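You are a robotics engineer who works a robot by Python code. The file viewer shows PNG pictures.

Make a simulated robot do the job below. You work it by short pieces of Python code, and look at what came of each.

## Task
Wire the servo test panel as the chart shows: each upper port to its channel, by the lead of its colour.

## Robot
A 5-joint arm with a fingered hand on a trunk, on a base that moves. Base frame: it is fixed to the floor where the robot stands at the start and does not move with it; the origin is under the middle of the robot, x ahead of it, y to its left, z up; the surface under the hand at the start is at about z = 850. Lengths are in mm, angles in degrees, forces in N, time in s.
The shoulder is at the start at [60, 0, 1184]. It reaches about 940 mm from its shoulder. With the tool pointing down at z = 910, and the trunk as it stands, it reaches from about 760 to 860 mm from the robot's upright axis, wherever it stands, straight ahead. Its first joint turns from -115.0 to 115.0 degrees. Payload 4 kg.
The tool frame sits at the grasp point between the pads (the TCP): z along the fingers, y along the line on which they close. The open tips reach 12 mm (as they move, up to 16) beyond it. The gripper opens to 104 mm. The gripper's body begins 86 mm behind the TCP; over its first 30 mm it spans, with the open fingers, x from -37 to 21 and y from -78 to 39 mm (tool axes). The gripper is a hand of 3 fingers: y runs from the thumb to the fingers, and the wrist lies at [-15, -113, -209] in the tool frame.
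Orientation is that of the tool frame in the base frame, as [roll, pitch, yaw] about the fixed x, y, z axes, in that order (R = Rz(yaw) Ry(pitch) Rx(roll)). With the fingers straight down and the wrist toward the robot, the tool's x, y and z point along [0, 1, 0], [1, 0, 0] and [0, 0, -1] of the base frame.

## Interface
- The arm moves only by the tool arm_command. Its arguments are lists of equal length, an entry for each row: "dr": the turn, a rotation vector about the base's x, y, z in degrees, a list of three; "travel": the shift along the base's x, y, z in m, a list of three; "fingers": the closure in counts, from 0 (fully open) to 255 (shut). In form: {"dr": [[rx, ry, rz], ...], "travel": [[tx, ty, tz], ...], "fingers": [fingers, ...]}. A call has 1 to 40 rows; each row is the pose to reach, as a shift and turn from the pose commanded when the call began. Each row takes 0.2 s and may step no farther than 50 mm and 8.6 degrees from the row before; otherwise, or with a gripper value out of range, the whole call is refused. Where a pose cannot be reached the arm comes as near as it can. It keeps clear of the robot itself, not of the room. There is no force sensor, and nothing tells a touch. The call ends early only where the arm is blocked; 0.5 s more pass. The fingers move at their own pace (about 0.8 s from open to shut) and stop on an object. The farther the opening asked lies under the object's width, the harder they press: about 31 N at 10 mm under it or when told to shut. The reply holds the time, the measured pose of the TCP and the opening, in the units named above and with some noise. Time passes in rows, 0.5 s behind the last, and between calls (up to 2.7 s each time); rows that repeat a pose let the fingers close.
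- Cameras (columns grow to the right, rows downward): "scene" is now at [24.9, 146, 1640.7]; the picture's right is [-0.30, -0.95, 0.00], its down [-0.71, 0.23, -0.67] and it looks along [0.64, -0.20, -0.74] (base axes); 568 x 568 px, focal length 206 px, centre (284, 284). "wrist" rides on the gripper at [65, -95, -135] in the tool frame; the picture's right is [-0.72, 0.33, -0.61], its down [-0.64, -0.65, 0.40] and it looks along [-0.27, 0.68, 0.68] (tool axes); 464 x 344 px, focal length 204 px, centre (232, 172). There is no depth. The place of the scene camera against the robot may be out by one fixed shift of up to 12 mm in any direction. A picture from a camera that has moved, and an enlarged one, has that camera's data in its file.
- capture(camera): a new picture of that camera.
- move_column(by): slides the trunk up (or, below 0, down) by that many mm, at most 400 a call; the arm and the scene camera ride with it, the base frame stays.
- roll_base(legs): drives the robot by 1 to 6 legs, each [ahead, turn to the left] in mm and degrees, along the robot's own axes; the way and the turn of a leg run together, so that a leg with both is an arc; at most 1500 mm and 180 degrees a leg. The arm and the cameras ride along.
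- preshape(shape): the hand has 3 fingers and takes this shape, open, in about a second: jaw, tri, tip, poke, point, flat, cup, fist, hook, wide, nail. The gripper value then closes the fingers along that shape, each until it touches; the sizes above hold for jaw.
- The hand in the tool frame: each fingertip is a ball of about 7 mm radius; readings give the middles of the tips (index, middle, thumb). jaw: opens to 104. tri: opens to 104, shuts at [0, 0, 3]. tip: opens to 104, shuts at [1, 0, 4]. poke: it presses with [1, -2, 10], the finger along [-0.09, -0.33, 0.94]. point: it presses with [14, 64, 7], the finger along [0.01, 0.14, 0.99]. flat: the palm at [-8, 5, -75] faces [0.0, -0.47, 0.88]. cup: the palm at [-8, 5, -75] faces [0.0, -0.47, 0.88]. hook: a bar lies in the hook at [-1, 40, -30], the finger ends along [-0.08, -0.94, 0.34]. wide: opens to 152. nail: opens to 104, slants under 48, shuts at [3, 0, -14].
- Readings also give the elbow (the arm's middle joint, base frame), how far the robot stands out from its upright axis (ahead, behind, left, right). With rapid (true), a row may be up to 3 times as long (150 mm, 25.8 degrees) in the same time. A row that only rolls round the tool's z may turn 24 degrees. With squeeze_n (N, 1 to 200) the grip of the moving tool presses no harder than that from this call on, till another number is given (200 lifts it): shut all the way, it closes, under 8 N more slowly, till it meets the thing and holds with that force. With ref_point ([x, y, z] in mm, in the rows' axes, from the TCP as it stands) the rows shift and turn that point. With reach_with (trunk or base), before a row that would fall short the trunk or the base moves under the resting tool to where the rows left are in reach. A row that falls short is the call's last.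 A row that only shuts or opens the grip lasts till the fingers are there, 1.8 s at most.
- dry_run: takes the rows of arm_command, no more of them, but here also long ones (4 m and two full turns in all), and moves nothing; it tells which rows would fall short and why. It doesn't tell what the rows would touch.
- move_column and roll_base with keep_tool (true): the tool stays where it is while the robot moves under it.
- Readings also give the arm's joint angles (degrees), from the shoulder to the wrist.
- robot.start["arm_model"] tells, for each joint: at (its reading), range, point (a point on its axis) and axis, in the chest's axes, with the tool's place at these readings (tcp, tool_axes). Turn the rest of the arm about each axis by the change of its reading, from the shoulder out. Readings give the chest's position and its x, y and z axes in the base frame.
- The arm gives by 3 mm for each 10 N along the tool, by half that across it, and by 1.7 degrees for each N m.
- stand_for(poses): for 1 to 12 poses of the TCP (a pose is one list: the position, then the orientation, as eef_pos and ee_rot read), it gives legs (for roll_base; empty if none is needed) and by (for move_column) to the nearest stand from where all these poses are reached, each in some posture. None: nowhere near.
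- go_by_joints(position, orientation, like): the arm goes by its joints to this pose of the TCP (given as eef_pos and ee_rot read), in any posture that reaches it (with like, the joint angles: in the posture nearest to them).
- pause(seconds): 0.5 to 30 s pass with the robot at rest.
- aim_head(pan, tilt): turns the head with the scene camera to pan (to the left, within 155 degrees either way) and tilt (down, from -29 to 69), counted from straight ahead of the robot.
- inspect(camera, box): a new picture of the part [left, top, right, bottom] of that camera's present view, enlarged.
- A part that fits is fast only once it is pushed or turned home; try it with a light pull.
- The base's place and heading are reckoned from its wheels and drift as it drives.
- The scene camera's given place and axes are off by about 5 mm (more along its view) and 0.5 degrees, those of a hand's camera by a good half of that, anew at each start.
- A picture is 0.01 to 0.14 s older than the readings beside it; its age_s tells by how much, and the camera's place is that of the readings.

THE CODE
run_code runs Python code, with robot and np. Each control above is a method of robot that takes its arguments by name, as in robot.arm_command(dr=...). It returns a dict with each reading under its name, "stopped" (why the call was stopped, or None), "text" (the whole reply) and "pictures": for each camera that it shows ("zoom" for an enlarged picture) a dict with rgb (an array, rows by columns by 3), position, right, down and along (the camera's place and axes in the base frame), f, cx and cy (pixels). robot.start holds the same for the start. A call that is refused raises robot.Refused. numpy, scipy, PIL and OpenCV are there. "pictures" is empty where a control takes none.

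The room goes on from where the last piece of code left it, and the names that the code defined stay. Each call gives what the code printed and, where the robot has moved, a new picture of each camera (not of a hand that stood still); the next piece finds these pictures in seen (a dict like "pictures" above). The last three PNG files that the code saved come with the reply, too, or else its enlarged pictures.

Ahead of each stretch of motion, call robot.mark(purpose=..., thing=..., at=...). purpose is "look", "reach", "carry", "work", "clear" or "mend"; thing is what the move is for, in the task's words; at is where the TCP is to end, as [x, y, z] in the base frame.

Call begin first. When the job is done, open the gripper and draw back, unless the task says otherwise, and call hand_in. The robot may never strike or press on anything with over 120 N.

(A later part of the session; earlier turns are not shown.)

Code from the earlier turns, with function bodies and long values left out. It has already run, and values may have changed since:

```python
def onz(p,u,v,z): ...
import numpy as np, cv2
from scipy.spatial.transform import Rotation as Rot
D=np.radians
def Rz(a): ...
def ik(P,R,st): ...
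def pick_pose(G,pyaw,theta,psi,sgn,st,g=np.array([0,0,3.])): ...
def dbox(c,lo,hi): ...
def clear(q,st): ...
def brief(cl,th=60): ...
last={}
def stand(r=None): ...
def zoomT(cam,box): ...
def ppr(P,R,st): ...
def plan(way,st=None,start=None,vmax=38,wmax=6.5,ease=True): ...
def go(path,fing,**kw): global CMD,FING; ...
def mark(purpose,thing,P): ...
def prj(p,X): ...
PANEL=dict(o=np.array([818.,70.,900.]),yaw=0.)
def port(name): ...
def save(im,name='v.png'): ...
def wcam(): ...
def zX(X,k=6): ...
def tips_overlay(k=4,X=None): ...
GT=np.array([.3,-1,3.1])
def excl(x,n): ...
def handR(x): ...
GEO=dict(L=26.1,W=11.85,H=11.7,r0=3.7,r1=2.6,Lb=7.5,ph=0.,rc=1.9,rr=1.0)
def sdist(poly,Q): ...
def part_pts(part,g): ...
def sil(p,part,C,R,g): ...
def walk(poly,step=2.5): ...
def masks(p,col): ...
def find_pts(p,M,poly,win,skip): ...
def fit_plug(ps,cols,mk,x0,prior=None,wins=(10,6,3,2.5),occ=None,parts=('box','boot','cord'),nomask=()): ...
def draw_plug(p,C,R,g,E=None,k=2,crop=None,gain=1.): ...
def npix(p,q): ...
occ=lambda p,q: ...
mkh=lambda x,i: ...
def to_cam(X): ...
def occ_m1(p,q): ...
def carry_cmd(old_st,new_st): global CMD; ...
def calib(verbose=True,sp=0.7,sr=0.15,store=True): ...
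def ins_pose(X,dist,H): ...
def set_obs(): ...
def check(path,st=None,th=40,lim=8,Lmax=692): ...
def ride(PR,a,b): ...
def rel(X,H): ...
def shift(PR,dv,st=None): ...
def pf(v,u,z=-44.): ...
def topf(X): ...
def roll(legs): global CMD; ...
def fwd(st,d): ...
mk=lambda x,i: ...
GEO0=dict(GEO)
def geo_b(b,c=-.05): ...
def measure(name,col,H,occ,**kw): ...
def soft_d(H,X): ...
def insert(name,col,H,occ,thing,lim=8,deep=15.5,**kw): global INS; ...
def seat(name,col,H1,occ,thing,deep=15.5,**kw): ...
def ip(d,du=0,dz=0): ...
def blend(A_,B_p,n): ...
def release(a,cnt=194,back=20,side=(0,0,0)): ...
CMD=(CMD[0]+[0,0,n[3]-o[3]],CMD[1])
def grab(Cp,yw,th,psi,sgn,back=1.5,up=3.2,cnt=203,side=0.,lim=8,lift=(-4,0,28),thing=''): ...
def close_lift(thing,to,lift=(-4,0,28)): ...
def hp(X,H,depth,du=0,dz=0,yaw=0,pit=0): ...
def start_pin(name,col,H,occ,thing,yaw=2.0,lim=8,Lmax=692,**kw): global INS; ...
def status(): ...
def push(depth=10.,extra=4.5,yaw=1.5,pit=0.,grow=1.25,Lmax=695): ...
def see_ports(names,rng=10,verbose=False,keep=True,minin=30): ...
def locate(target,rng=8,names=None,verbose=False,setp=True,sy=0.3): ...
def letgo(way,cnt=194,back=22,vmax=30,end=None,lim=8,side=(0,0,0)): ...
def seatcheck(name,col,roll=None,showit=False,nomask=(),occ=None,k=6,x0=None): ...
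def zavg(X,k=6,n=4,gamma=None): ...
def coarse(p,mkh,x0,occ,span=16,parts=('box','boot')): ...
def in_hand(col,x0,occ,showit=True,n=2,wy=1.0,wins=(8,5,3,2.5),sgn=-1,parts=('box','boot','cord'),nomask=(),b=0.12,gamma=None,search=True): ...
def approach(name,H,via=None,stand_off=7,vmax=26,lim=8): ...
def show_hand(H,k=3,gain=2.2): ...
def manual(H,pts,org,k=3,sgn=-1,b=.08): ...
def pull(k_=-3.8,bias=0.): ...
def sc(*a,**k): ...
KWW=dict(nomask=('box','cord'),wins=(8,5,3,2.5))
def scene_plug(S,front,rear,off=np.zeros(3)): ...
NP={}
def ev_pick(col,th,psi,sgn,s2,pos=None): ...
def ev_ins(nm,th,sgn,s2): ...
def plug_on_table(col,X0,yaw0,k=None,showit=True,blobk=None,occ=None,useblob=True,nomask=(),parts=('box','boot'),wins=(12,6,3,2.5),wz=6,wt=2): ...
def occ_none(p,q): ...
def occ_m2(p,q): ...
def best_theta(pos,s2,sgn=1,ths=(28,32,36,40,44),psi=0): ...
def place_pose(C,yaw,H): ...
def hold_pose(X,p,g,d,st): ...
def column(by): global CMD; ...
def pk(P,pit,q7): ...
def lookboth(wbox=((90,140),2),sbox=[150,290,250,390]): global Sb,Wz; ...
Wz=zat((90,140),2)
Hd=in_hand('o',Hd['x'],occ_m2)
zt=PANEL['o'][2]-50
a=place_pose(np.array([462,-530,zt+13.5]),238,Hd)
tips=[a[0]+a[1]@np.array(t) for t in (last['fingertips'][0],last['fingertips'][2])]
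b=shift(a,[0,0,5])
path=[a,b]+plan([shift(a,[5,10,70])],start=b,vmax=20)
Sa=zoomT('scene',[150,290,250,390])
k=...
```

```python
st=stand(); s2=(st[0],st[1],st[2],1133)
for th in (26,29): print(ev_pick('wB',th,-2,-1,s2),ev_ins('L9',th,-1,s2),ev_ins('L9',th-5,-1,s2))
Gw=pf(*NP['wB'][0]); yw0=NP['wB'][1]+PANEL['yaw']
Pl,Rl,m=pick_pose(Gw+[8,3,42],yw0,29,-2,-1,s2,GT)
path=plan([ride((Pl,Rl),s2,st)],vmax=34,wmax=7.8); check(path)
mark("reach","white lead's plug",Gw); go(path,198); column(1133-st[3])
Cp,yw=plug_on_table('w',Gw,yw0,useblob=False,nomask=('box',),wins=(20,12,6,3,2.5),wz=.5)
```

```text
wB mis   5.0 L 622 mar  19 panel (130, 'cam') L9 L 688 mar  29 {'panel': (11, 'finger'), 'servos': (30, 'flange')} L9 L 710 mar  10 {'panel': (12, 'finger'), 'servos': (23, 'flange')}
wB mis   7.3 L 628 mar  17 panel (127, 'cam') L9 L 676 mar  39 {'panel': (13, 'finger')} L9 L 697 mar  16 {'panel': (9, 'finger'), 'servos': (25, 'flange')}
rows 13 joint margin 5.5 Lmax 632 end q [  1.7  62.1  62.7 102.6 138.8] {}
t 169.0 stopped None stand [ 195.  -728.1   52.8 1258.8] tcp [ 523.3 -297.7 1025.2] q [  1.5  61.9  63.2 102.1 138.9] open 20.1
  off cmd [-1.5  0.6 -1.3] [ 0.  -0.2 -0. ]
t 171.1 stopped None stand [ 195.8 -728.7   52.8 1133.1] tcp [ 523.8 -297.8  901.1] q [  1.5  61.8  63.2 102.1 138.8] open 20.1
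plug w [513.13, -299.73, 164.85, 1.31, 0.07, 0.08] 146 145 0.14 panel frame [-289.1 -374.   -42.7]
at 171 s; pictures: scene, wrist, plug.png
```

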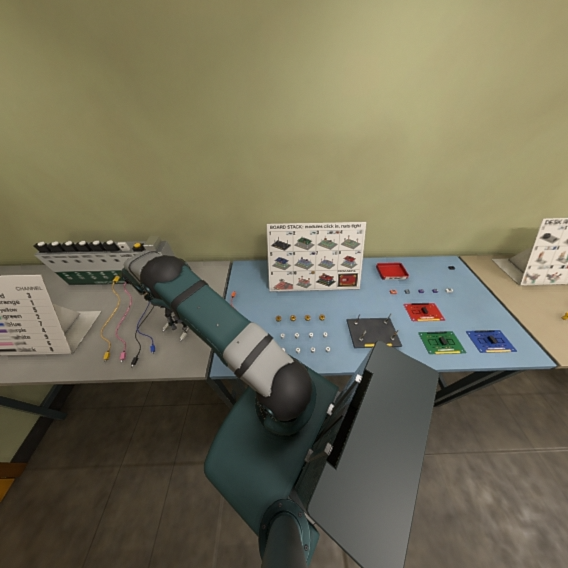

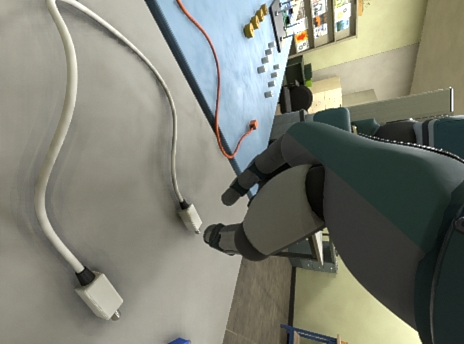

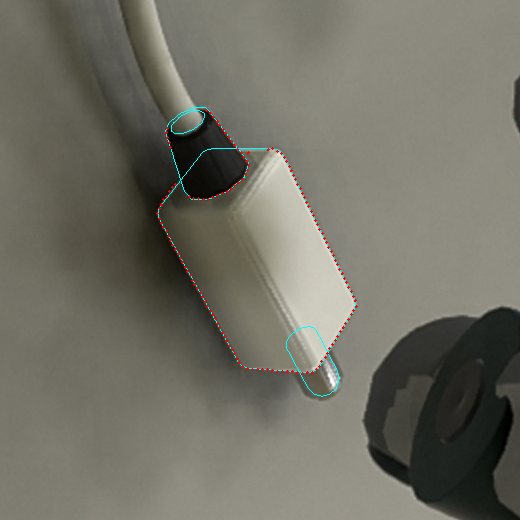

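```python
def close_lift(thing,to,lift=(0,0,28),sq=12):
    a=CMD; go([a],255,squeeze_n=sq); t=last['fingertips']; print(t[0],t[2])
    assert 17<t[0][1]-t[2][1]<25 and abs(t[0][0]-t[2][0])<5,'pinch looks wrong'
    mark("carry",thing,to); go(plan([shift(a,lift)],vmax=14),255); t=last['fingertips']; print(t[0],t[2])
def tipsin(H): print('tips in plug frame',[(H['R'].T@(np.array(t)-H['C'])).round(1) for t in (last['fingertips'][0],last['fingertips'][2])])
PRg=grab(Cp,yw,28.5,0,-1,up=2.2,back=.5,cnt=198,thing="white lead's plug")
close_lift("white lead's plug to channel 9",port('L9'))
Hd=in_hand('w',[0,.5,8,28,0,-2],occ_m2,**KWW); tipsin(Hd)
```

```text
mis 9.4
rows 6 joint margin 13.8 Lmax 628 end q [  0.9  63.3  66.7  95.4 137.9] {'table': (32, 'thumb')}
t 172.8 stopped None stand [ 195.7 -728.7   52.8 1133.1] tcp [ 514.  -301.1  863.2] q [  0.9  62.9  67.2  95.1 138.2] open 21.2
  off cmd [-0.7 -0.1  1. ] [-0.  -0.1 -0.2]
[[-0.3, 18.1, 4.0], [-9.5, -2.4, -48.0], [-0.9, -20.6, 1.9]]
t 173.7 stopped None stand [ 195.6 -728.9   52.8 1133.1] tcp [ 513.7 -301.3  863.7] q [  0.9  62.9  67.2  95.3 138.3] open 2.6
  off cmd [-1.  -0.3  1.5] [-0.1 -0.2 -0.2]
[0.5, 11.3, 5.2] [0.7, -13.0, 4.9]
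t 175.1 stopped None stand [ 195.7 -728.6   52.8 1133.1] tcp [ 513.7 -300.5  888.6] q [  0.9  60.   68.1  97.1 138.2] open 2.7
  off cmd [-1.   0.5 -1.6] [ 0.1 -0.3 -0.2]
[0.6, 10.3, 4.9] [-0.6, -11.5, 2.4]
hand [0.39, 0.02, 8.51, 28.14, -2.19, -4.08] 139 133 0.22 tip [-19.87, -0.85, 19.35] ym -0.3
tips in plug frame [array([-2.3, 10. ,  3.8]), array([ -1.6, -12. ,   5. ])]
at 175 s; pictures: scene, wrist, tips.png, hand.png
```

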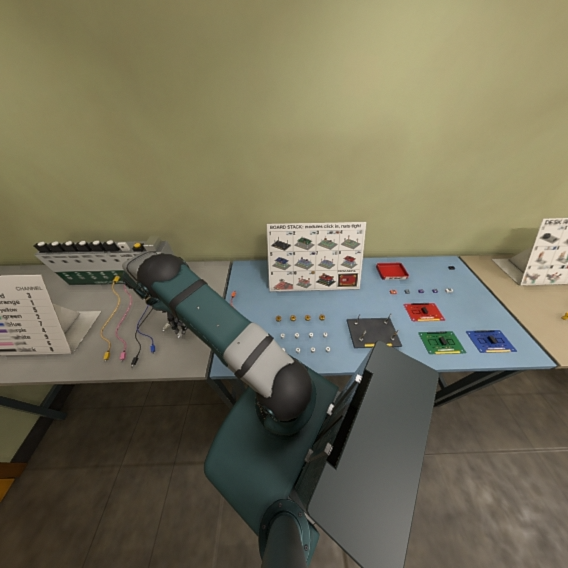

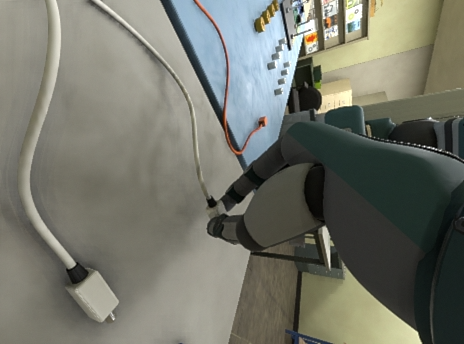

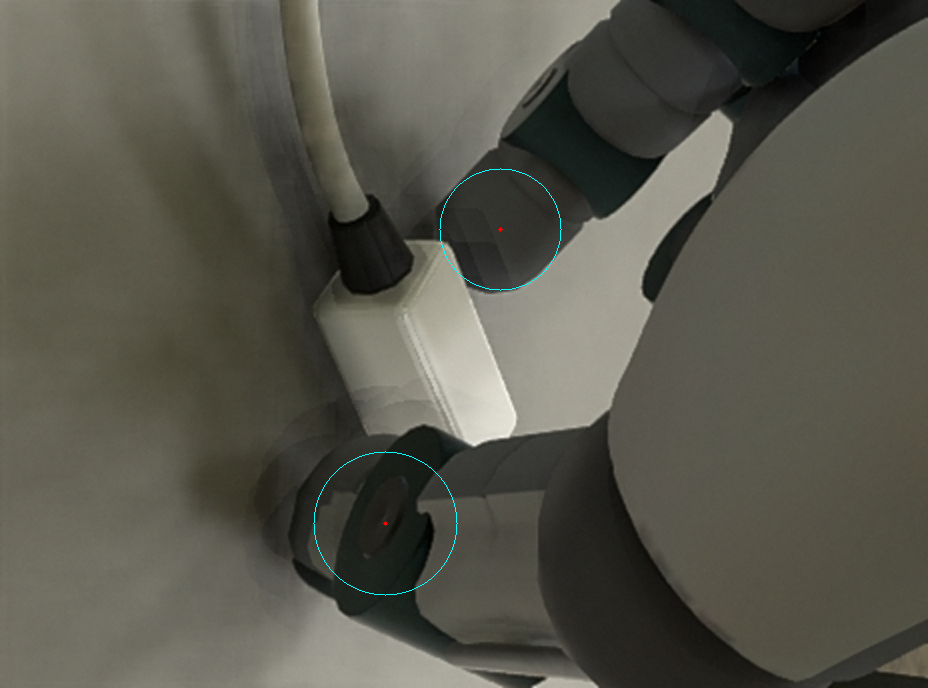

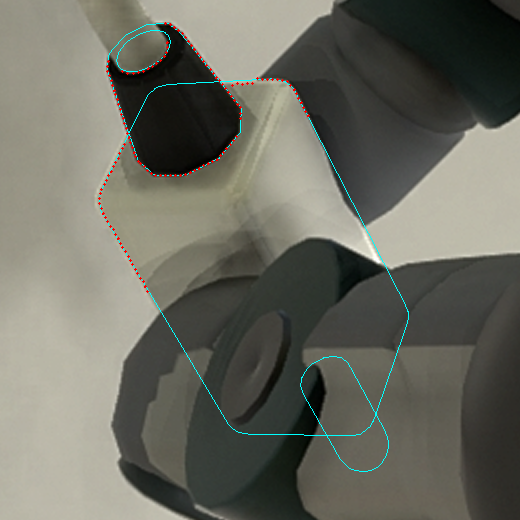

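```python
def swing(pts,end,fr=None,pitch_add=None):
    """waypoints by position; hand pitch and roll blend from now to the end pose"""
    ka,kb=ppr(*CMD,stand()),ppr(*end,stand()); fr=fr or [(i+1)/(len(pts)+1) for i in range(len(pts))]; pa=pitch_add or [0]*len(pts)
    return [pk(P,ka[3]+(kb[3]-ka[3])*t+e,ka[4]+(kb[4]-ka[4])*t) for P,t,e in zip(pts,fr,pa)]
X9=port('L9'); end=ins_pose(X9,22,Hd)
path=plan(swing([(555,-378,935),(672,-380,948),(738,-275,935)],end,[.3,.62,.88])+[end],vmax=30,wmax=8); check(path)
print(np.array([[np.degrees(np.arctan2(*(R@Hd['d'])[1::-1])),np.degrees(np.arcsin((R@Hd['d'])[2]))] for P,R in path[::4]]).T)
go(path,255)
X9=locate('L9'); Hd=in_hand('w',Hd['x'],occ_m2,**KWW); rel(X9,Hd); tipsin(Hd)
check([hp(X9,Hd,d,yaw=y_) for d,y_ in ((-5,0),(14,0),(14,6))],Lmax=720,lim=0)
```

```text
rows 29 joint margin 20.4 Lmax 650 end q [  5.7  62.7  55.1  30.4 -57. ] {'panel': (39, 'finger')}
[[ 174.  -165.3 -139.9 -112.5  -80.4  -47.4  -17.7   -0.9]
 [   2.     6.    -3.5  -17.   -23.6  -19.7   -8.4   -0. ]]
t 181.5 stopped None stand [ 195.8 -728.7   52.8 1133.1] tcp [ 754.9 -147.2  905.6] q [  5.6  63.   54.5  31.1 -56.8] open 4.3
  off cmd [-1.1  0.3 -1.7] [-0.2  0.5 -0.2]
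locate L9 L1L2L3L4L9U1U2U3U4U5U9 [805.95, -151.21, 901.58, 0.25, -0.27, -0.91] moved [1.32, -0.9, 1.74] sd [0.19, 0.08, 0.04] res 0.6
hand [0.98, 0.34, 7.91, 28.82, -5.23, -2.82] 139 131 0.1 tip [-19.09, -1.76, 18.95] ym 0.3
tip rel socket [-24.18, -0.03, -1.49] dir err [-3.1, 0.2]
tips in plug frame [array([-2.2, 10.6,  3.1]), array([ -1. , -11.9,   4. ])]
rows 3 joint margin 22.3 Lmax 694 end q [  7.4  77.6  24.3  52.5 -69.3] {'panel': (13, 'finger'), 'servos': (28, 'flange')}
at 181 s; pictures: scene, wrist, hand.png
```

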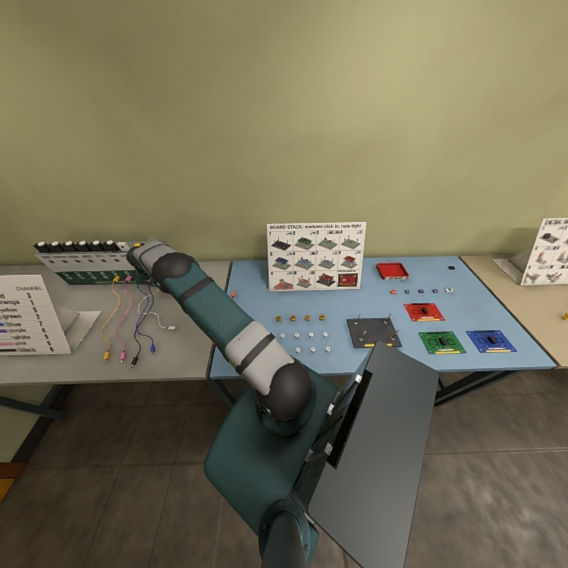

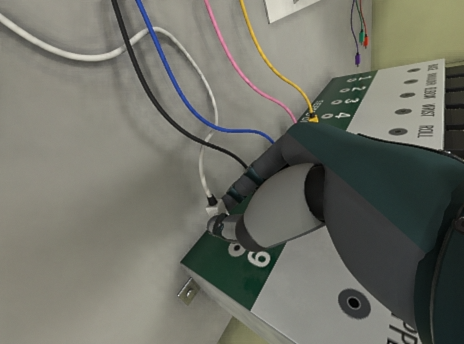

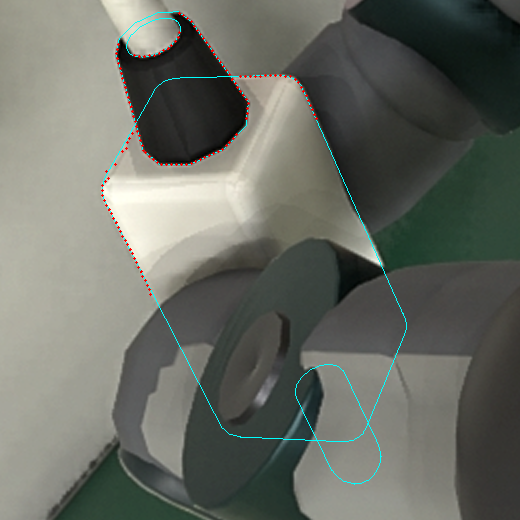

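```python
path=plan([hp(X9,Hd,-6,yaw=1)],vmax=10); check(path); go(path,255,squeeze_n=16)
X9=locate('L9'); Hd=in_hand('w',Hd['x'],occ_m2,showit=False,**KWW); rel(X9,Hd)
r_=start_pin('L9','w',Hd,occ_m2,"white lead's plug into channel 9",yaw=2.,**KWW)
```

```text
rows 4 joint margin 41.0 Lmax 673 end q [  6.5  68.3  43.   40.4 -62.7] {'panel': (33, 'finger')}
t 182.6 stopped None stand [ 196.  -728.6   52.8 1133.1] tcp [ 774.  -149.7  908.1] q [  6.5  68.4  42.8  40.8 -62.8] open 3.1
  off cmd [-0.  -0.6 -0.6] [-0.3  0.2  0.1]
locate L9 L1L2L3L4U1U2U3U4U5U9 [806.28, -150.81, 900.58, 0.28, -0.22, -1.02] moved [0.33, 0.4, -1.0] sd [0.22, 0.11, 0.05] res 0.3
hand [1.46, -0.17, 7.84, 29.43, -6.68, -2.3] 147 137 0.09 tip [-18.43, -2.85, 19.06] ym -1.2
tip rel socket [-6.72, -1.64, 1.02] dir err [-0.5, -0.1]
rows 2 joint margin 22.4 Lmax 694 end q [  7.5  77.7  24.4  51.3 -66.6] {'panel': (13, 'thumb'), 'servos': (27, 'flange')}
Traceback (most recent call last):
  File "code95", line 4, in <module>
    r_=start_pin('L9','w',Hd,occ_m2,"white lead's plug into channel 9",yaw=2.,**KWW)
  File "code59", line 9, in start_pin
    mark("work",thing,hp(X,H,10)[0]); check([hp(X,H,d,yaw=yaw) for d in (-3,15)],lim=lim,Lmax=Lmax)
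                                      ~~~~~^^^^^^^^^^^^^^^^^^^^^^^^^^^^^^^^^^^^^^^^^^^^^^^^^^^^^^^^
  File "code31", line 14, in check
    assert mm>1 and Lm<Lmax and min(v[0] for v in worst.values())>=lim, 'path check failed'
           ^^^^^^^^^^^^^^^^^^^^^^^^^^^^^^^^^^^^^^^^^^^^^^^^^^^^^^^^^^^
AssertionError: path check failed
at 183 s; pictures: scene, wrist, 957_zoom.png, 958_zoom.png, 959_zoom.png
```

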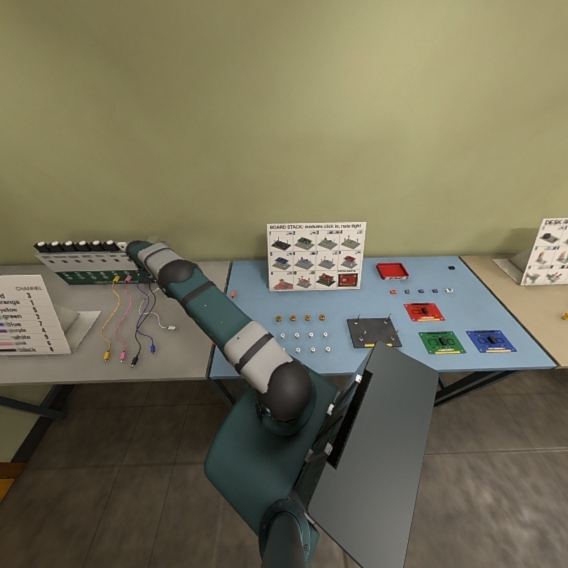

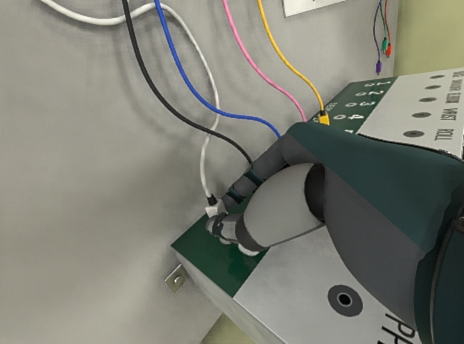

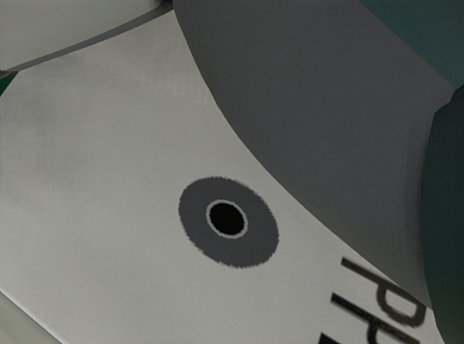

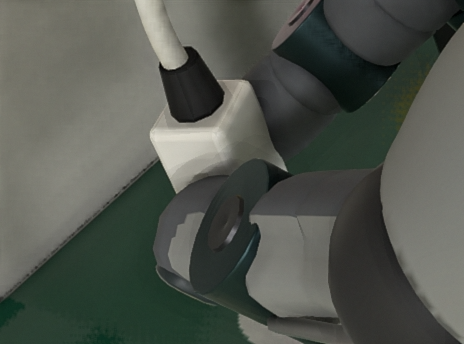

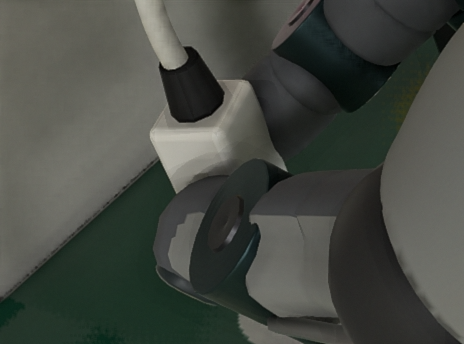

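```python
r_=start_pin('L9','w',Hd,occ_m2,"white lead's plug into channel 9",yaw=1.,Lmax=697,**KWW)
if r_[0]>2.2 and np.hypot(*r_[1:])<1.6:
    r_=push(extra=4.5,yaw=1.5,pit=2,Lmax=697.5)
```

```text
rows 2 joint margin 24.1 Lmax 693 end q [  7.5  76.9  26.1  49.9 -65.5] {'panel': (13, 'thumb'), 'servos': (27, 'flange')}
t 184.2 stopped None stand [ 195.4 -728.6   52.8 1133.1] tcp [ 783.7 -147.8  907. ] q [  7.   72.9  33.8  46.2 -64.8] open 3.6
  off cmd [-3.5  0.7 -0.6] [-0.   0.1 -0. ]
locate L9 L1L2L3L4U1U2U3U4U5U9 [808.41, -151.96, 900.1, 0.14, -0.18, -1.0] moved [2.13, -1.16, -0.48] sd [0.21, 0.11, 0.05] res 0.1
hand [2.3, 0.05, 7.13, 33.2, -6.66, -1.49] 144 138 0.13 tip [-16.81, -2.62, 19.64] ym -0.5
tip rel socket [3.22, 0.29, -0.76] dir err [-0.4, -3.5]
  lag [ 2.1 -1.1 -0.5] tips [1.4, 9.4, 5.3] [1.9, -10.9, 2.6]
rows 6 joint margin 41.9 Lmax 672 end q [  7.6  67.3  47.2  31.8 -67.7] {'panel': (16, 'thumb'), 'servos': (39, 'palm')}
t 185.8 stopped None stand [ 194.4 -728.7   52.8 1133.8] tcp [ 791.1 -150.2  906.5] q [  7.3  67.   47.7  32.  -67.5] open 3.6
  off cmd [-4.4  0.2  0.7] [-0.2  0.2  0.1]
locate L9 L4U3U4U5U9 [809.95, -151.86, 899.75, 0.19, -0.25, -1.05] moved [3.67, -1.05, -0.83] sd [0.37, 0.2, 0.04] res 0.1
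hand [3.74, 0.55, 6.57, 33.42, -4.72, -5.7] 154 135 0.16 tip [-15.4, -1.34, 19.2] ym 0.4
tip rel socket [9.25, 0.57, -0.76] dir err [3.3, 1.2]
  lag [ 3.7 -1.  -0.8] tips [2.5, 10.7, 4.9] [2.0, -10.4, 2.8]
at 186 s; pictures: scene, wrist, hand.png
```

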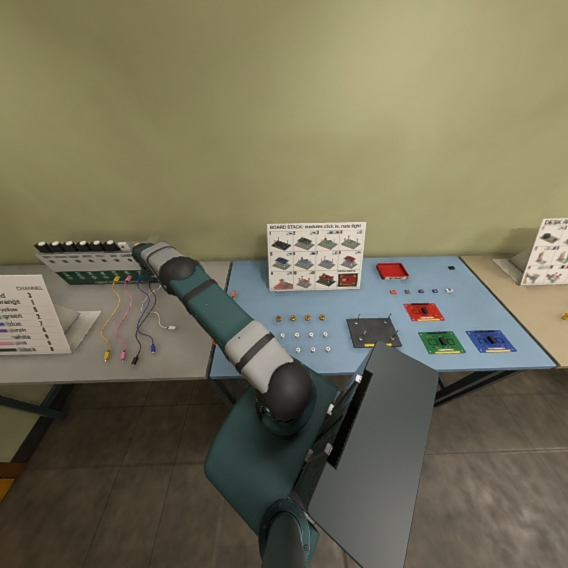

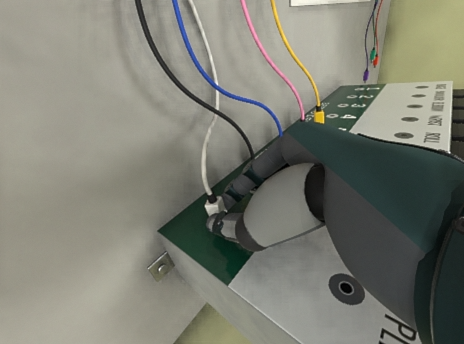

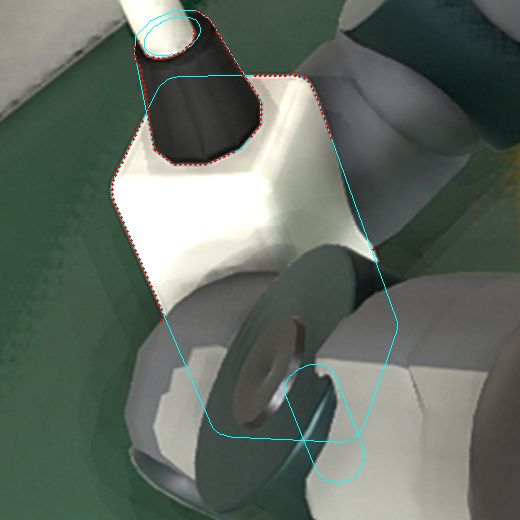

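```python
r0=INS['r'][0]; r_=push(extra=6,yaw=0,pit=0,grow=1.2,Lmax=697.5)
if INS['lag'][0]>4.2: pull()
```

```text
rows 3 joint margin 43.0 Lmax 670 end q [  7.9  68.3  45.   32.6 -64.2] {'panel': (11, 'finger'), 'servos': (33, 'palm')}
t 186.6 stopped None stand [ 194.2 -728.4   52.8 1133.8] tcp [ 792.4 -148.9  907. ] q [  7.5  67.4  46.5  32.5 -64.2] open 3.5
  off cmd [-6.4  1.   0.2] [-0.3  0.2  0.4]
locate L9 U9 [811.57, -152.47, 899.36, 0.0, 0.01, -1.02] moved [5.28, -1.66, -1.22] sd [0.84, 0.58, 0.07] res 0.0
hand [4.3, 0.8, 6.56, 35.11, -4.1, -5.26] 157 142 0.14 tip [-14.47, -0.85, 19.76] ym 0.6
tip rel socket [10.18, 0.74, -0.98] dir err [0.1, -1.8]
  lag [ 5.3 -1.6 -1.2] tips [2.4, 11.0, 4.6] [2.0, -10.4, 2.8]
t 187.8 stopped None stand [ 196.3 -729.    52.7 1133.5] tcp [ 790.4 -149.5  907.2] q [  7.3  66.   49.1  30.8 -63.4] open 2.8
  off cmd [ 0.6 -0.3 -1.7] [ 0.   0.4 -0.2]
locate L9 L2L3L4U2U3U4U5U9 [804.43, -151.03, 901.1, 0.13, -0.29, -0.87] moved [-1.85, -0.22, 0.52] sd [0.28, 0.14, 0.04] res 0.2
hand [2.64, 1.08, 8.16, 36.07, -2.43, -5.91] 141 131 0.2 tip [-15.93, 0.1, 21.69] ym 0.7
tip rel socket [10.43, 0.94, -1.75] dir err [1.4, -3.2]
  lag [-1.8 -0.3  0.5] tips [2.4, 11.0, 4.6] [1.5, -10.2, 3.7]
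HOLDS
at 188 s; pictures: scene, wrist, hand.png
```

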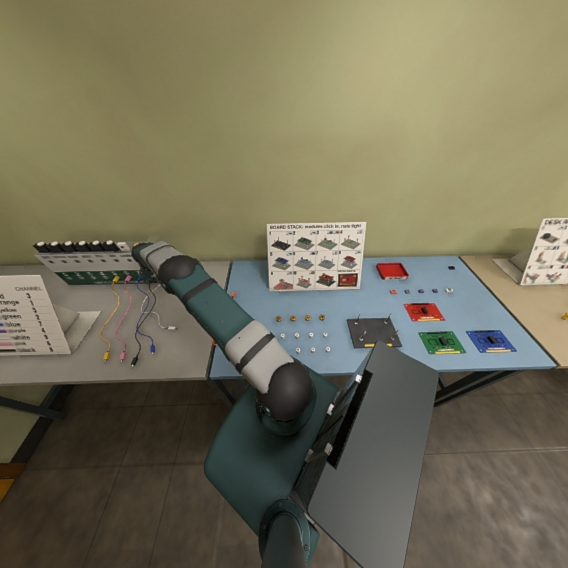

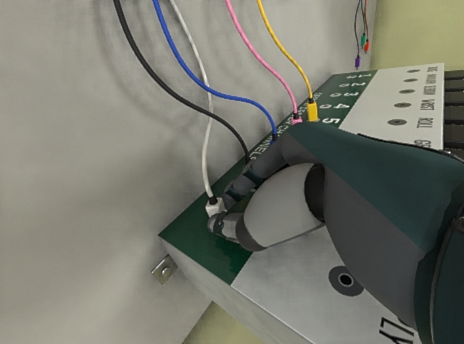

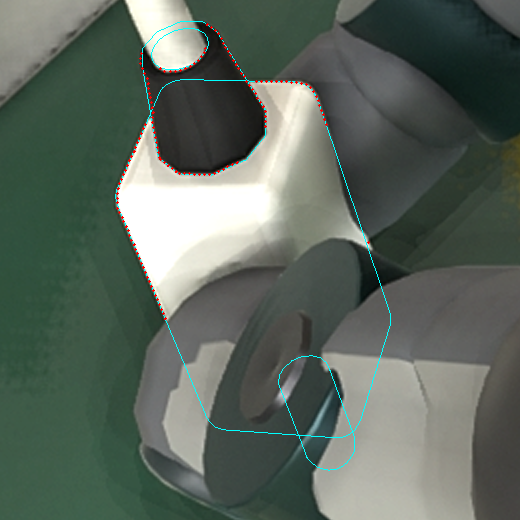

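```python
w1=shift(INS['neutral'],[-30,-35,35]); w2=pick_pose(np.array([735,-290,930.]),-1,42,4,-1,stand(),GT)[:2]
letgo([w1,w2])
locate('L9',rng=10); set_obs()
save(np.hstack([sc('L7','b',0),sc('L8','k',-7,nomask=('box','boot','cord')),sc('L9','w',None,nomask=('box','cord'))]),'seat.png')
Sa=zoomT('scene',[95,265,205,375]); save(Sa['rgb'],'a.png')
```

```text
rows 11 joint margin 40.3 Lmax 663 end q [ 12.6  38.6 106.7 -15.9 -59.7] {'panel': (18, 'finger')}
t 190.4 stopped None stand [ 194.4 -728.7   52.8 1133.6] tcp [ 731.8 -288.8  931.9] q [ 12.6  38.5 106.6 -15.4 -59.9] open 23.9
  off cmd [-1.4 -0.1 -0.5] [-0.2  0.1  0.1]
locate L9 L1L2L3L4L7U1U2U3U4U5U6 [806.93, -151.32, 901.32, 0.31, -0.09, -1.09] moved [0.65, -0.51, 0.74] sd [0.4, 0.48, 0.15] res 0.2
seat L7 b gap -0.10 [0.1, 0.3, 2.2, 0.1, -0.5] 129 123
seat L8 k gap 0.28 [0.0, 0.1, 0.5, 1.2, -7.9] 140 128
seat L9 w gap 0.30 [0.1, 0.1, -0.6, 1.9, -24.9] 133 122
at 190 s; pictures: scene, wrist, seat.png, a.png
```

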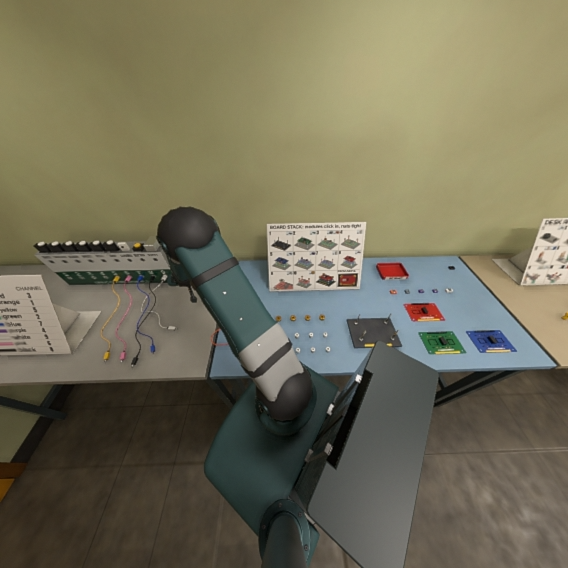

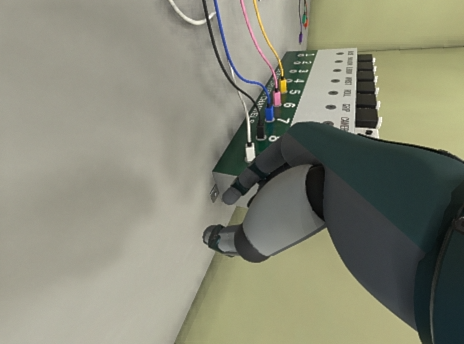

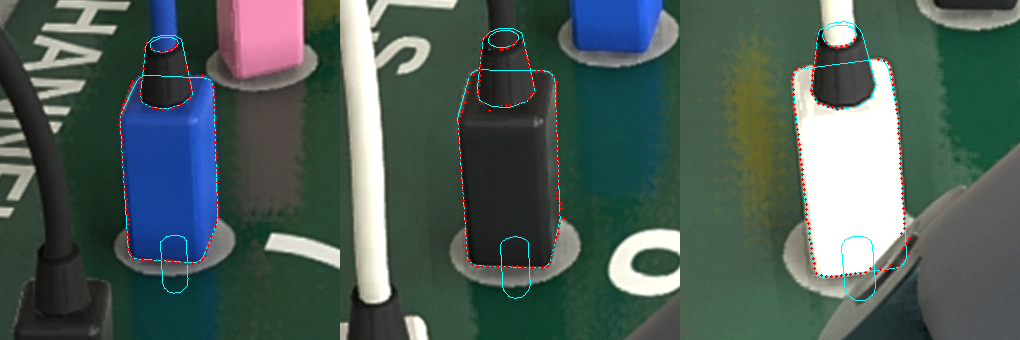

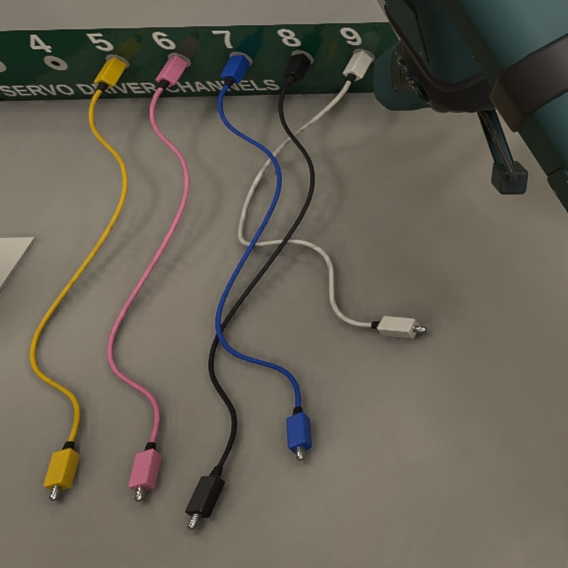

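```python
for k,(f_,r_) in dict(y=((53,500),(72,442)),p=((139,501),(152,442)),k=((192,528),(219,467)),b=((301,459),(298,408)),w=((427,330),(371,325))).items():
    NP[k]=scene_plug(Sa,f_,r_); print(k,NP[k][0],round(NP[k][1]%360,1))
for s2 in [(150,40,25,1250),(165,50,25,1250),(180,55,25,1250),(195,65,25,1250),(210,70,25,1250),(150,10,25,1250),(180,25,25,1250),(210,40,25,1250),(240,50,25,1250)]:
    r_=[best_theta(NP[c_],s2,ths=(30,33,36,40,44)) for c_ in 'bkp']+[best_theta(NP['w'],s2,sgn=-1,ths=(24,28,32,36,40,44)),best_theta(NP['y'],s2)]
    print(s2[:2],' '.join('%s %5.1f/%s'%(c_,m,t) for c_,(m,t) in zip('bkpwy',r_)),'leg %.0f'%np.hypot(400-s2[0],-345-s2[1]))
s2=(180,40,25,1250)
for nm,th,sg in (('U5',30,1),('U9',42,1),('U8',40,1),('U7',32,-1)): print(ev_ins(nm,th,sg,s2))
```

```text
y [-363.6 -120.6] 193.1
p [-365.8 -179.2] 195.8
k [-384.3 -230.2] 181.3
b [-339.2 -275.7] 204.5
w [-255.6 -318.4] 263.2
(150, 40) b  -6.6/30 k   9.4/44 p   5.1/44 w  -0.5/28 y  19.5/44 leg 459
(165, 50) b  -9.3/30 k   6.1/44 p   1.9/44 w   0.9/32 y  16.4/44 leg 460
(180, 55) b -11.5/30 k   3.5/44 p  -0.6/44 w  -0.8/32 y  14.1/44 leg 457
(195, 65) b -14.3/30 k   0.1/44 p   0.3/36 w   0.1/36 y  10.4/44 leg 458
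(210, 70) b -16.6/30 k  -0.6/40 p  -0.6/33 w   1.1/40 y   7.7/44 leg 456
(150, 10) b  -2.9/30 k  14.1/44 p  10.7/44 w  -1.5/24 y  26.0/44 leg 434
(180, 25) b  -7.9/30 k   8.0/44 p   5.0/44 w  -1.6/28 y  21.0/44 leg 430
(210, 40) b -13.3/30 k   1.4/44 p   0.5/40 w   1.0/36 y  14.9/44 leg 429
(240, 50) b -18.4/30 k  -0.5/36 p   0.4/30 w  -0.1/40 y   8.8/44 leg 426
U5 L 446 mar  29 {'panel': (20, 'finger'), 'servos': (28, 'finger')}
U9 L 452 mar  30 {'panel': (27, 'thumb')}
U8 L 442 mar  28 {'panel': (26, 'finger'), 'servos': (34, 'finger')}
U7 L 466 mar  33 {'panel': (15, 'finger'), 'servos': (23, 'finger')}
at 190 s; pictures: none, as the robot has not moved
```

```python
def drive_stands(st,legs,n=8):
    out=[]; v,u,h,z=st
    for a,t in legs:
        for i in range(n):
            hm=h+t/n/2; c_=a/n*(np.sinc(D(t/n)/2/np.pi)); v+=c_*np.cos(D(hm)); u+=c_*np.sin(D(hm)); h+=t/n; out.append((v,u,h,z))
    return out
def check_drive(PR,st,legs,lim=25):
    q=ik(*PR,st)[0]; worst={}; ss=drive_stands(st,legs); lg=1e9
    for s_ in ss:
        lg=min(lg,min(dbox(np.array([s_[0],s_[1],0]),(398,a,-1),(445,b,1)) for a,b in ((-490,-340),(735,790))))
        for k,v in clear(q,s_).items():
            if k not in worst or v[0]<worst[k][0]: worst[k]=v
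    print('drive ends',np.array(ss[-1]),'axis-leg min %.0f'%lg,'max u %.0f'%max(s_[1] for s_ in ss),brief(worst,80)); assert min(v[0] for v in worst.values())>=lim
    return ss[-1]
mark("reach","blue lead's other plug",pf(*NP['b'][0]))
column(120); st=stand()
d1=(st[0]-48)/np.cos(D(st[2])); u1=st[1]-d1*np.sin(D(st[2]))
legs=[[-d1,0],[0,89.3-st[2]],[-156-u1,0],[240,-64.3]]; print(legs)
sF=drive_stands(st,legs)[-1]
Pl,Rl,m=pick_pose(pf(*NP['b'][0])+[0,0,170],NP['b'][1]-1,30,-2,1,sF,GT)
park=ride((Pl,Rl),sF,st); check_drive(park,st,legs)
path=plan([park],vmax=38,wmax=8); check(path,th=80)
```

```text
t 192.4 stopped None stand [ 194.2 -727.7   52.8 1251.4] tcp [ 732.1 -287.9 1052. ] q [ 12.6  38.4 106.5 -15.2 -59.9] open 23.9
[[np.float64(-241.74823146478457), 0], [0, np.float64(36.515380986542354)], [np.float64(764.1782683071757), 0], [240, -64.3]]
drive ends [ 180.8   35.2   25.  1251.4] axis-leg min 343 max u 35 {'chart': (51, 'fore'), 'bchart': (45, 'fore')}
rows 17 joint margin 30.4 Lmax 514 end q [  67.4   45.8   97.5   84.6 -137.7] {'bchart': (33, 'flange')}
at 192 s; pictures: scene, wrist
```

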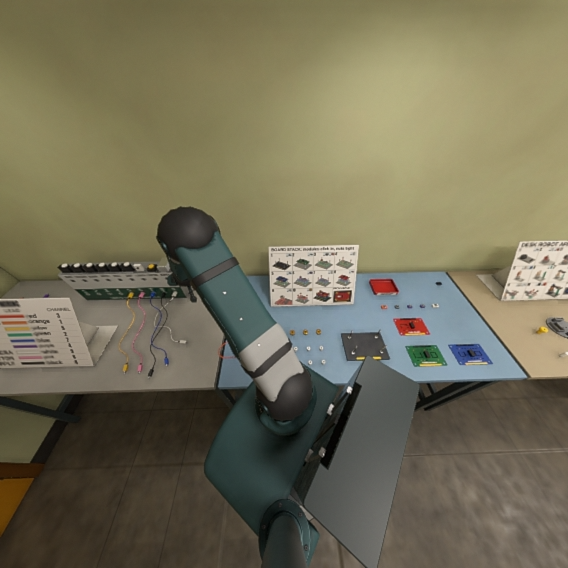

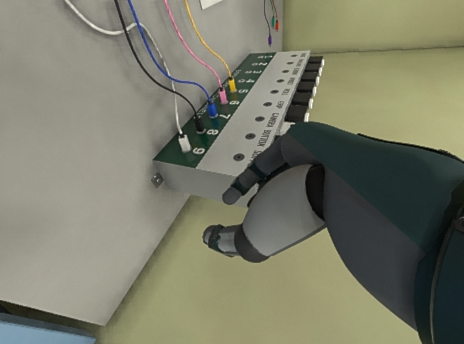

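```python
go(path,198)
roll([[-d1-10,0],[0,89.3-st[2]]])
st=stand(); R_=(172-(st[0]+(-160-st[1])*np.cos(D(st[2]))))/(np.sin(D(st[2]))-np.sin(D(25))); u_a=35-R_*(np.cos(D(25))-np.cos(D(st[2])))
legs=[[u_a-st[1],0],[R_*D(st[2]-25),25-st[2]]]; print(legs); check_drive(CMD,st,legs)
roll(legs)
```

```text
t 196.2 stopped None stand [ 194.4 -727.8   52.8 1251.5] tcp [ 557.3 -800.7 1034.1] q [  67.4   45.1   98.1   84.8 -137.8] open 22.3
  off cmd [-0.4  0.3  4.2] [0.  0.1 0. ]
t 199.8 stopped None stand [  44.4 -927.4   88.6 1253. ] tcp [ 379.6 -774.6 1032.8] q [  67.3   45.1   98.1   84.7 -137.7] open 22.3
[[np.float64(795.5002913084933), 0], [np.float64(210.09055698407576), np.float64(-63.621778593959135)]]
drive ends [ 172.7   34.8   25.  1253. ] axis-leg min 339 max u 35 {'chart': (44, 'fore')}
t 206.9 stopped None stand [ 168.6   28.7   25.3 1252.6] tcp [ 456.5 -202.4 1034. ] q [  67.3   45.1   98.1   84.6 -137.7] open 22.3
at 207 s; pictures: scene, wrist
```

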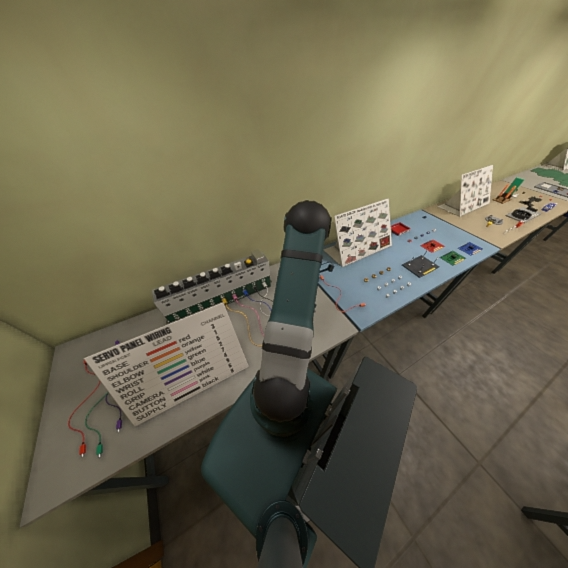

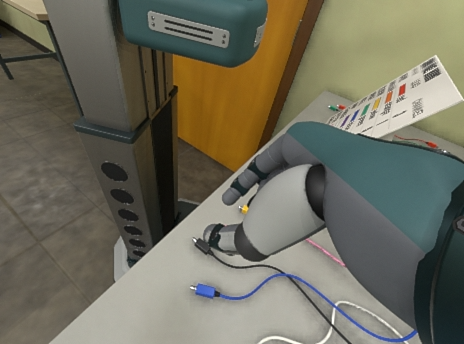

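```python
X0=onz(wcam(),204,291,PANEL['o'][2]-44)
Cp,yw=plug_on_table('b',X0,203,wz=.5,showit=False)
dxy=Cp-pf(*NP['b'][0]); print(dxy); PANEL['o']=PANEL['o']+[dxy[0],dxy[1],0]; set_obs()
Pl,Rl,m=pick_pose(Cp+[5,3,40],yw,31,-1,1,stand(),GT); print(m)
path=plan([(Pl,Rl)],vmax=26); check(path); go(path,198)
Cp,yw=plug_on_table('b',Cp,yw,wz=.5,parts=('box','boot'))
```

```text
plug b [464.86, -214.12, 203.21, -4.69, 0.05, 0.1] 160 159 0.12 panel frame [-340.8 -289.3  -48.7]
[ -1.8 -13.6  -4.7]
-8.197987172765707
rows 8 joint margin 31.4 Lmax 557 end q [  66.5   65.5   86.3   75.8 -135.8] {}
t 209.0 stopped None stand [ 170.1   29.3   25.3 1251.6] tcp [ 471.1 -207.2  897.7] q [  66.4   64.8   87.3   75.6 -135.8] open 22.3
  off cmd [-0.3  2.5  2.6] [0.1 0.  0.1]
Traceback (most recent call last):
  File "code102", line 7, in <module>
    Cp,yw=plug_on_table('b',Cp,yw,wz=.5,parts=('box','boot'))
          ~~~~~~~~~~~~~^^^^^^^^^^^^^^^^^^^^^^^^^^^^^^^^^^^^^^
  File "code77", line 6, in plug_on_table
    X=onz(p,*blob(p,col,prj(p,X0),blobk or int(p['f']/d*8)|1),zt+6); p=zX(X,k)
             ~~~~^^^^^^^^^^^^^^^^^^^^^^^^^^^^^^^^^^^^^^^^^^^^
ValueError: attempt to get argmin of an empty sequence
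at 209 s; pictures: scene, wrist, 1058_zoom.png, 1059_zoom.png, 1061_zoom.png
```

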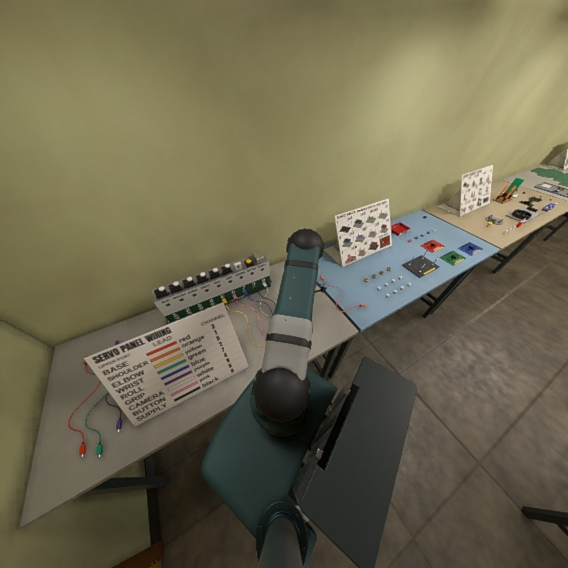

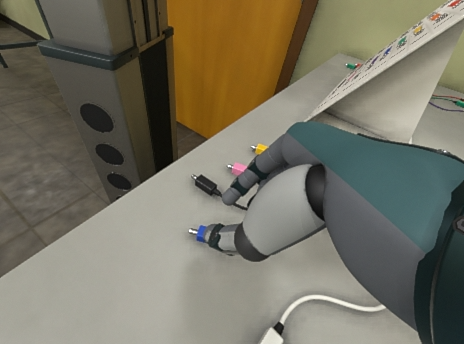

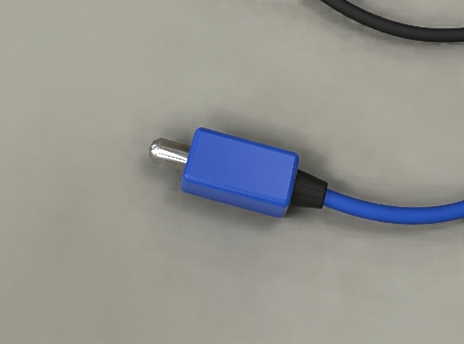

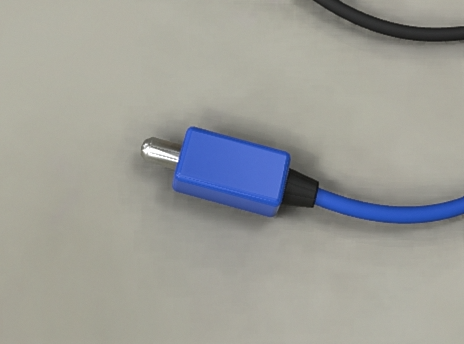

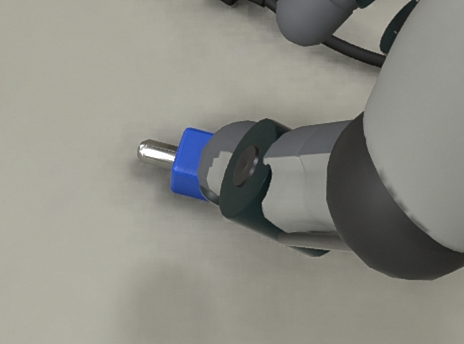

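```python
off=np.array([0,2.,3.]); CMD=(CMD[0]+off,CMD[1]); PANEL['o']=PANEL['o']+[0,2,0]; Cp=Cp+off
X0=onz(wcam(),205,184,PANEL['o'][2]-44)
Ck,yk=plug_on_table('k',X0,180,useblob=False,nomask=('box',),parts=('box',),wins=(14,8,5,3,2.5),wz=.3,showit=False)
pkk=zX(Ck,6); Rk=Rz(yk)
xp,inf=fit_plug([pkk],'k',lambda x,i:(Ck,Rk,dict(GEO,rp=x[0],Lp=x[1])),[2,9.3],parts=('pin',),wins=(5,3)); print('pin',xp.round(2).tolist(),inf['n'],inf['inl'])
im1=draw_plug(pkk,Ck,Rk,dict(GEO,rp=xp[0],Lp=xp[1]),inf['E'][0],k=2,crop=260)
GEO.update(rp=xp[0],Lp=xp[1]); GEO0.update(rp=xp[0],Lp=xp[1])
def occ_thumb(p,q):
    n=npix(p,q); P,R=p['PR']; t=np.array(last['fingertips'][2]); c=npix(p,prj(p,P+R@t))
    if np.linalg.norm(n-c-[-4,8])<80: return True
    t=np.array(last['fingertips'][0]); c2=npix(p,prj(p,P+R@t))
    return np.linalg.norm(n-c2)<56 or n[0]>min(c[0],c2[0])+5
Cp2,yw2=plug_on_table('b',Cp,yw,useblob=False,parts=('box','pin'),occ=occ_thumb,wz=.5,wins=(14,8,5,3,2.5)); print(Cp,yw)
save(im1,'a.png')
```

```text
plug k [420.99, -166.04, 178.91, -0.18, 0.23, 0.11] 119 118 0.14 panel frame [-384.  -230.5  -44.2]
pin [1.55, 9.8] 27 11
plug b [465.27, -213.32, 201.85, 0.17, -0.0, 0.03] 72 52 0.33 panel frame [-338.8 -276.9  -43.8]
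[ 464.9 -212.1  855.6] 203.20890987322028
at 209 s; pictures: plug.png, a.png
```

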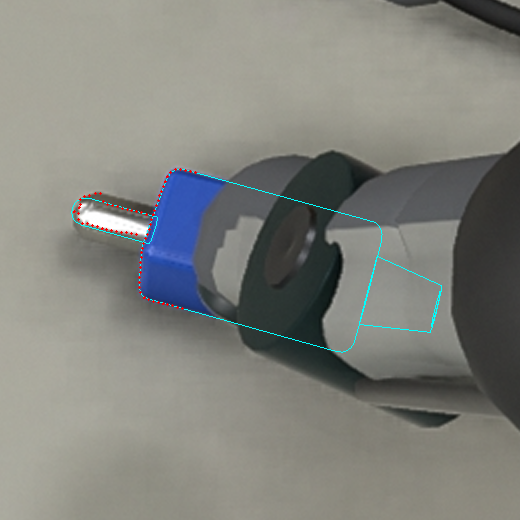

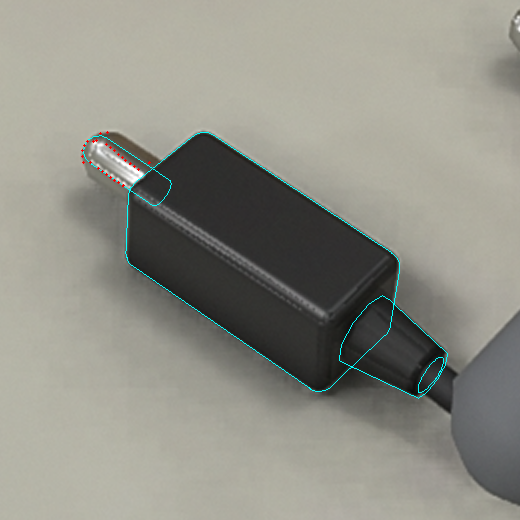

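```python
GEO.update(rp=2.3,Lp=10.); GEO0.update(rp=2.3,Lp=10.)
Cp=np.array([465.2,-213.0,857.2])
PRg=grab(Cp,202.7,31,0,1,up=2.2,back=1.5,cnt=198,thing="blue lead's other plug")
close_lift("blue lead's plug to ROLL",port('U5'),sq=13)
p=zX(CMD[0]+CMD[1]@np.array([8,0,10]),6); save(cv2.resize(p['rgb'],None,fx=2,fy=2,interpolation=cv2.INTER_CUBIC),'k.png')
```

```text
mis -8.9
rows 6 joint margin 36.4 Lmax 565 end q [  67.2   69.5   84.3   72.9 -135. ] {'table': (28, 'finger')}
t 210.5 stopped None stand [ 170.1   29.3   25.3 1251.6] tcp [ 468.  -210.8  862.4] q [  67.1   69.4   84.5   72.9 -135.1] open 22.3
  off cmd [-0.1  0.2  0.5] [-0.1 -0.1  0.1]
[[-0.5, 18.9, 4.8], [-9.0, -4.0, -47.1], [0.1, -19.8, 3.1]]
t 211.8 stopped None stand [ 170.    29.3   25.3 1251.6] tcp [ 468.1 -210.8  862.1] q [  67.1   69.4   84.4   72.8 -135.1] open 5.1
  off cmd [-0.   0.3  0.2] [-0.1 -0.1  0.1]
[0.3, 9.2, 4.2] [0.3, -13.7, 2.6]
t 213.2 stopped None stand [ 170.    29.2   25.3 1251.6] tcp [ 468.5 -210.6  889.6] q [  67.2   65.2   87.5   74.  -135.2] open 4.8
  off cmd [ 0.3  0.4 -0.3] [-0.1 -0.2  0.1]
[0.3, 9.2, 4.2] [0.0, -12.7, 3.2]
at 213 s; pictures: scene, wrist, tips.png, k.png
```

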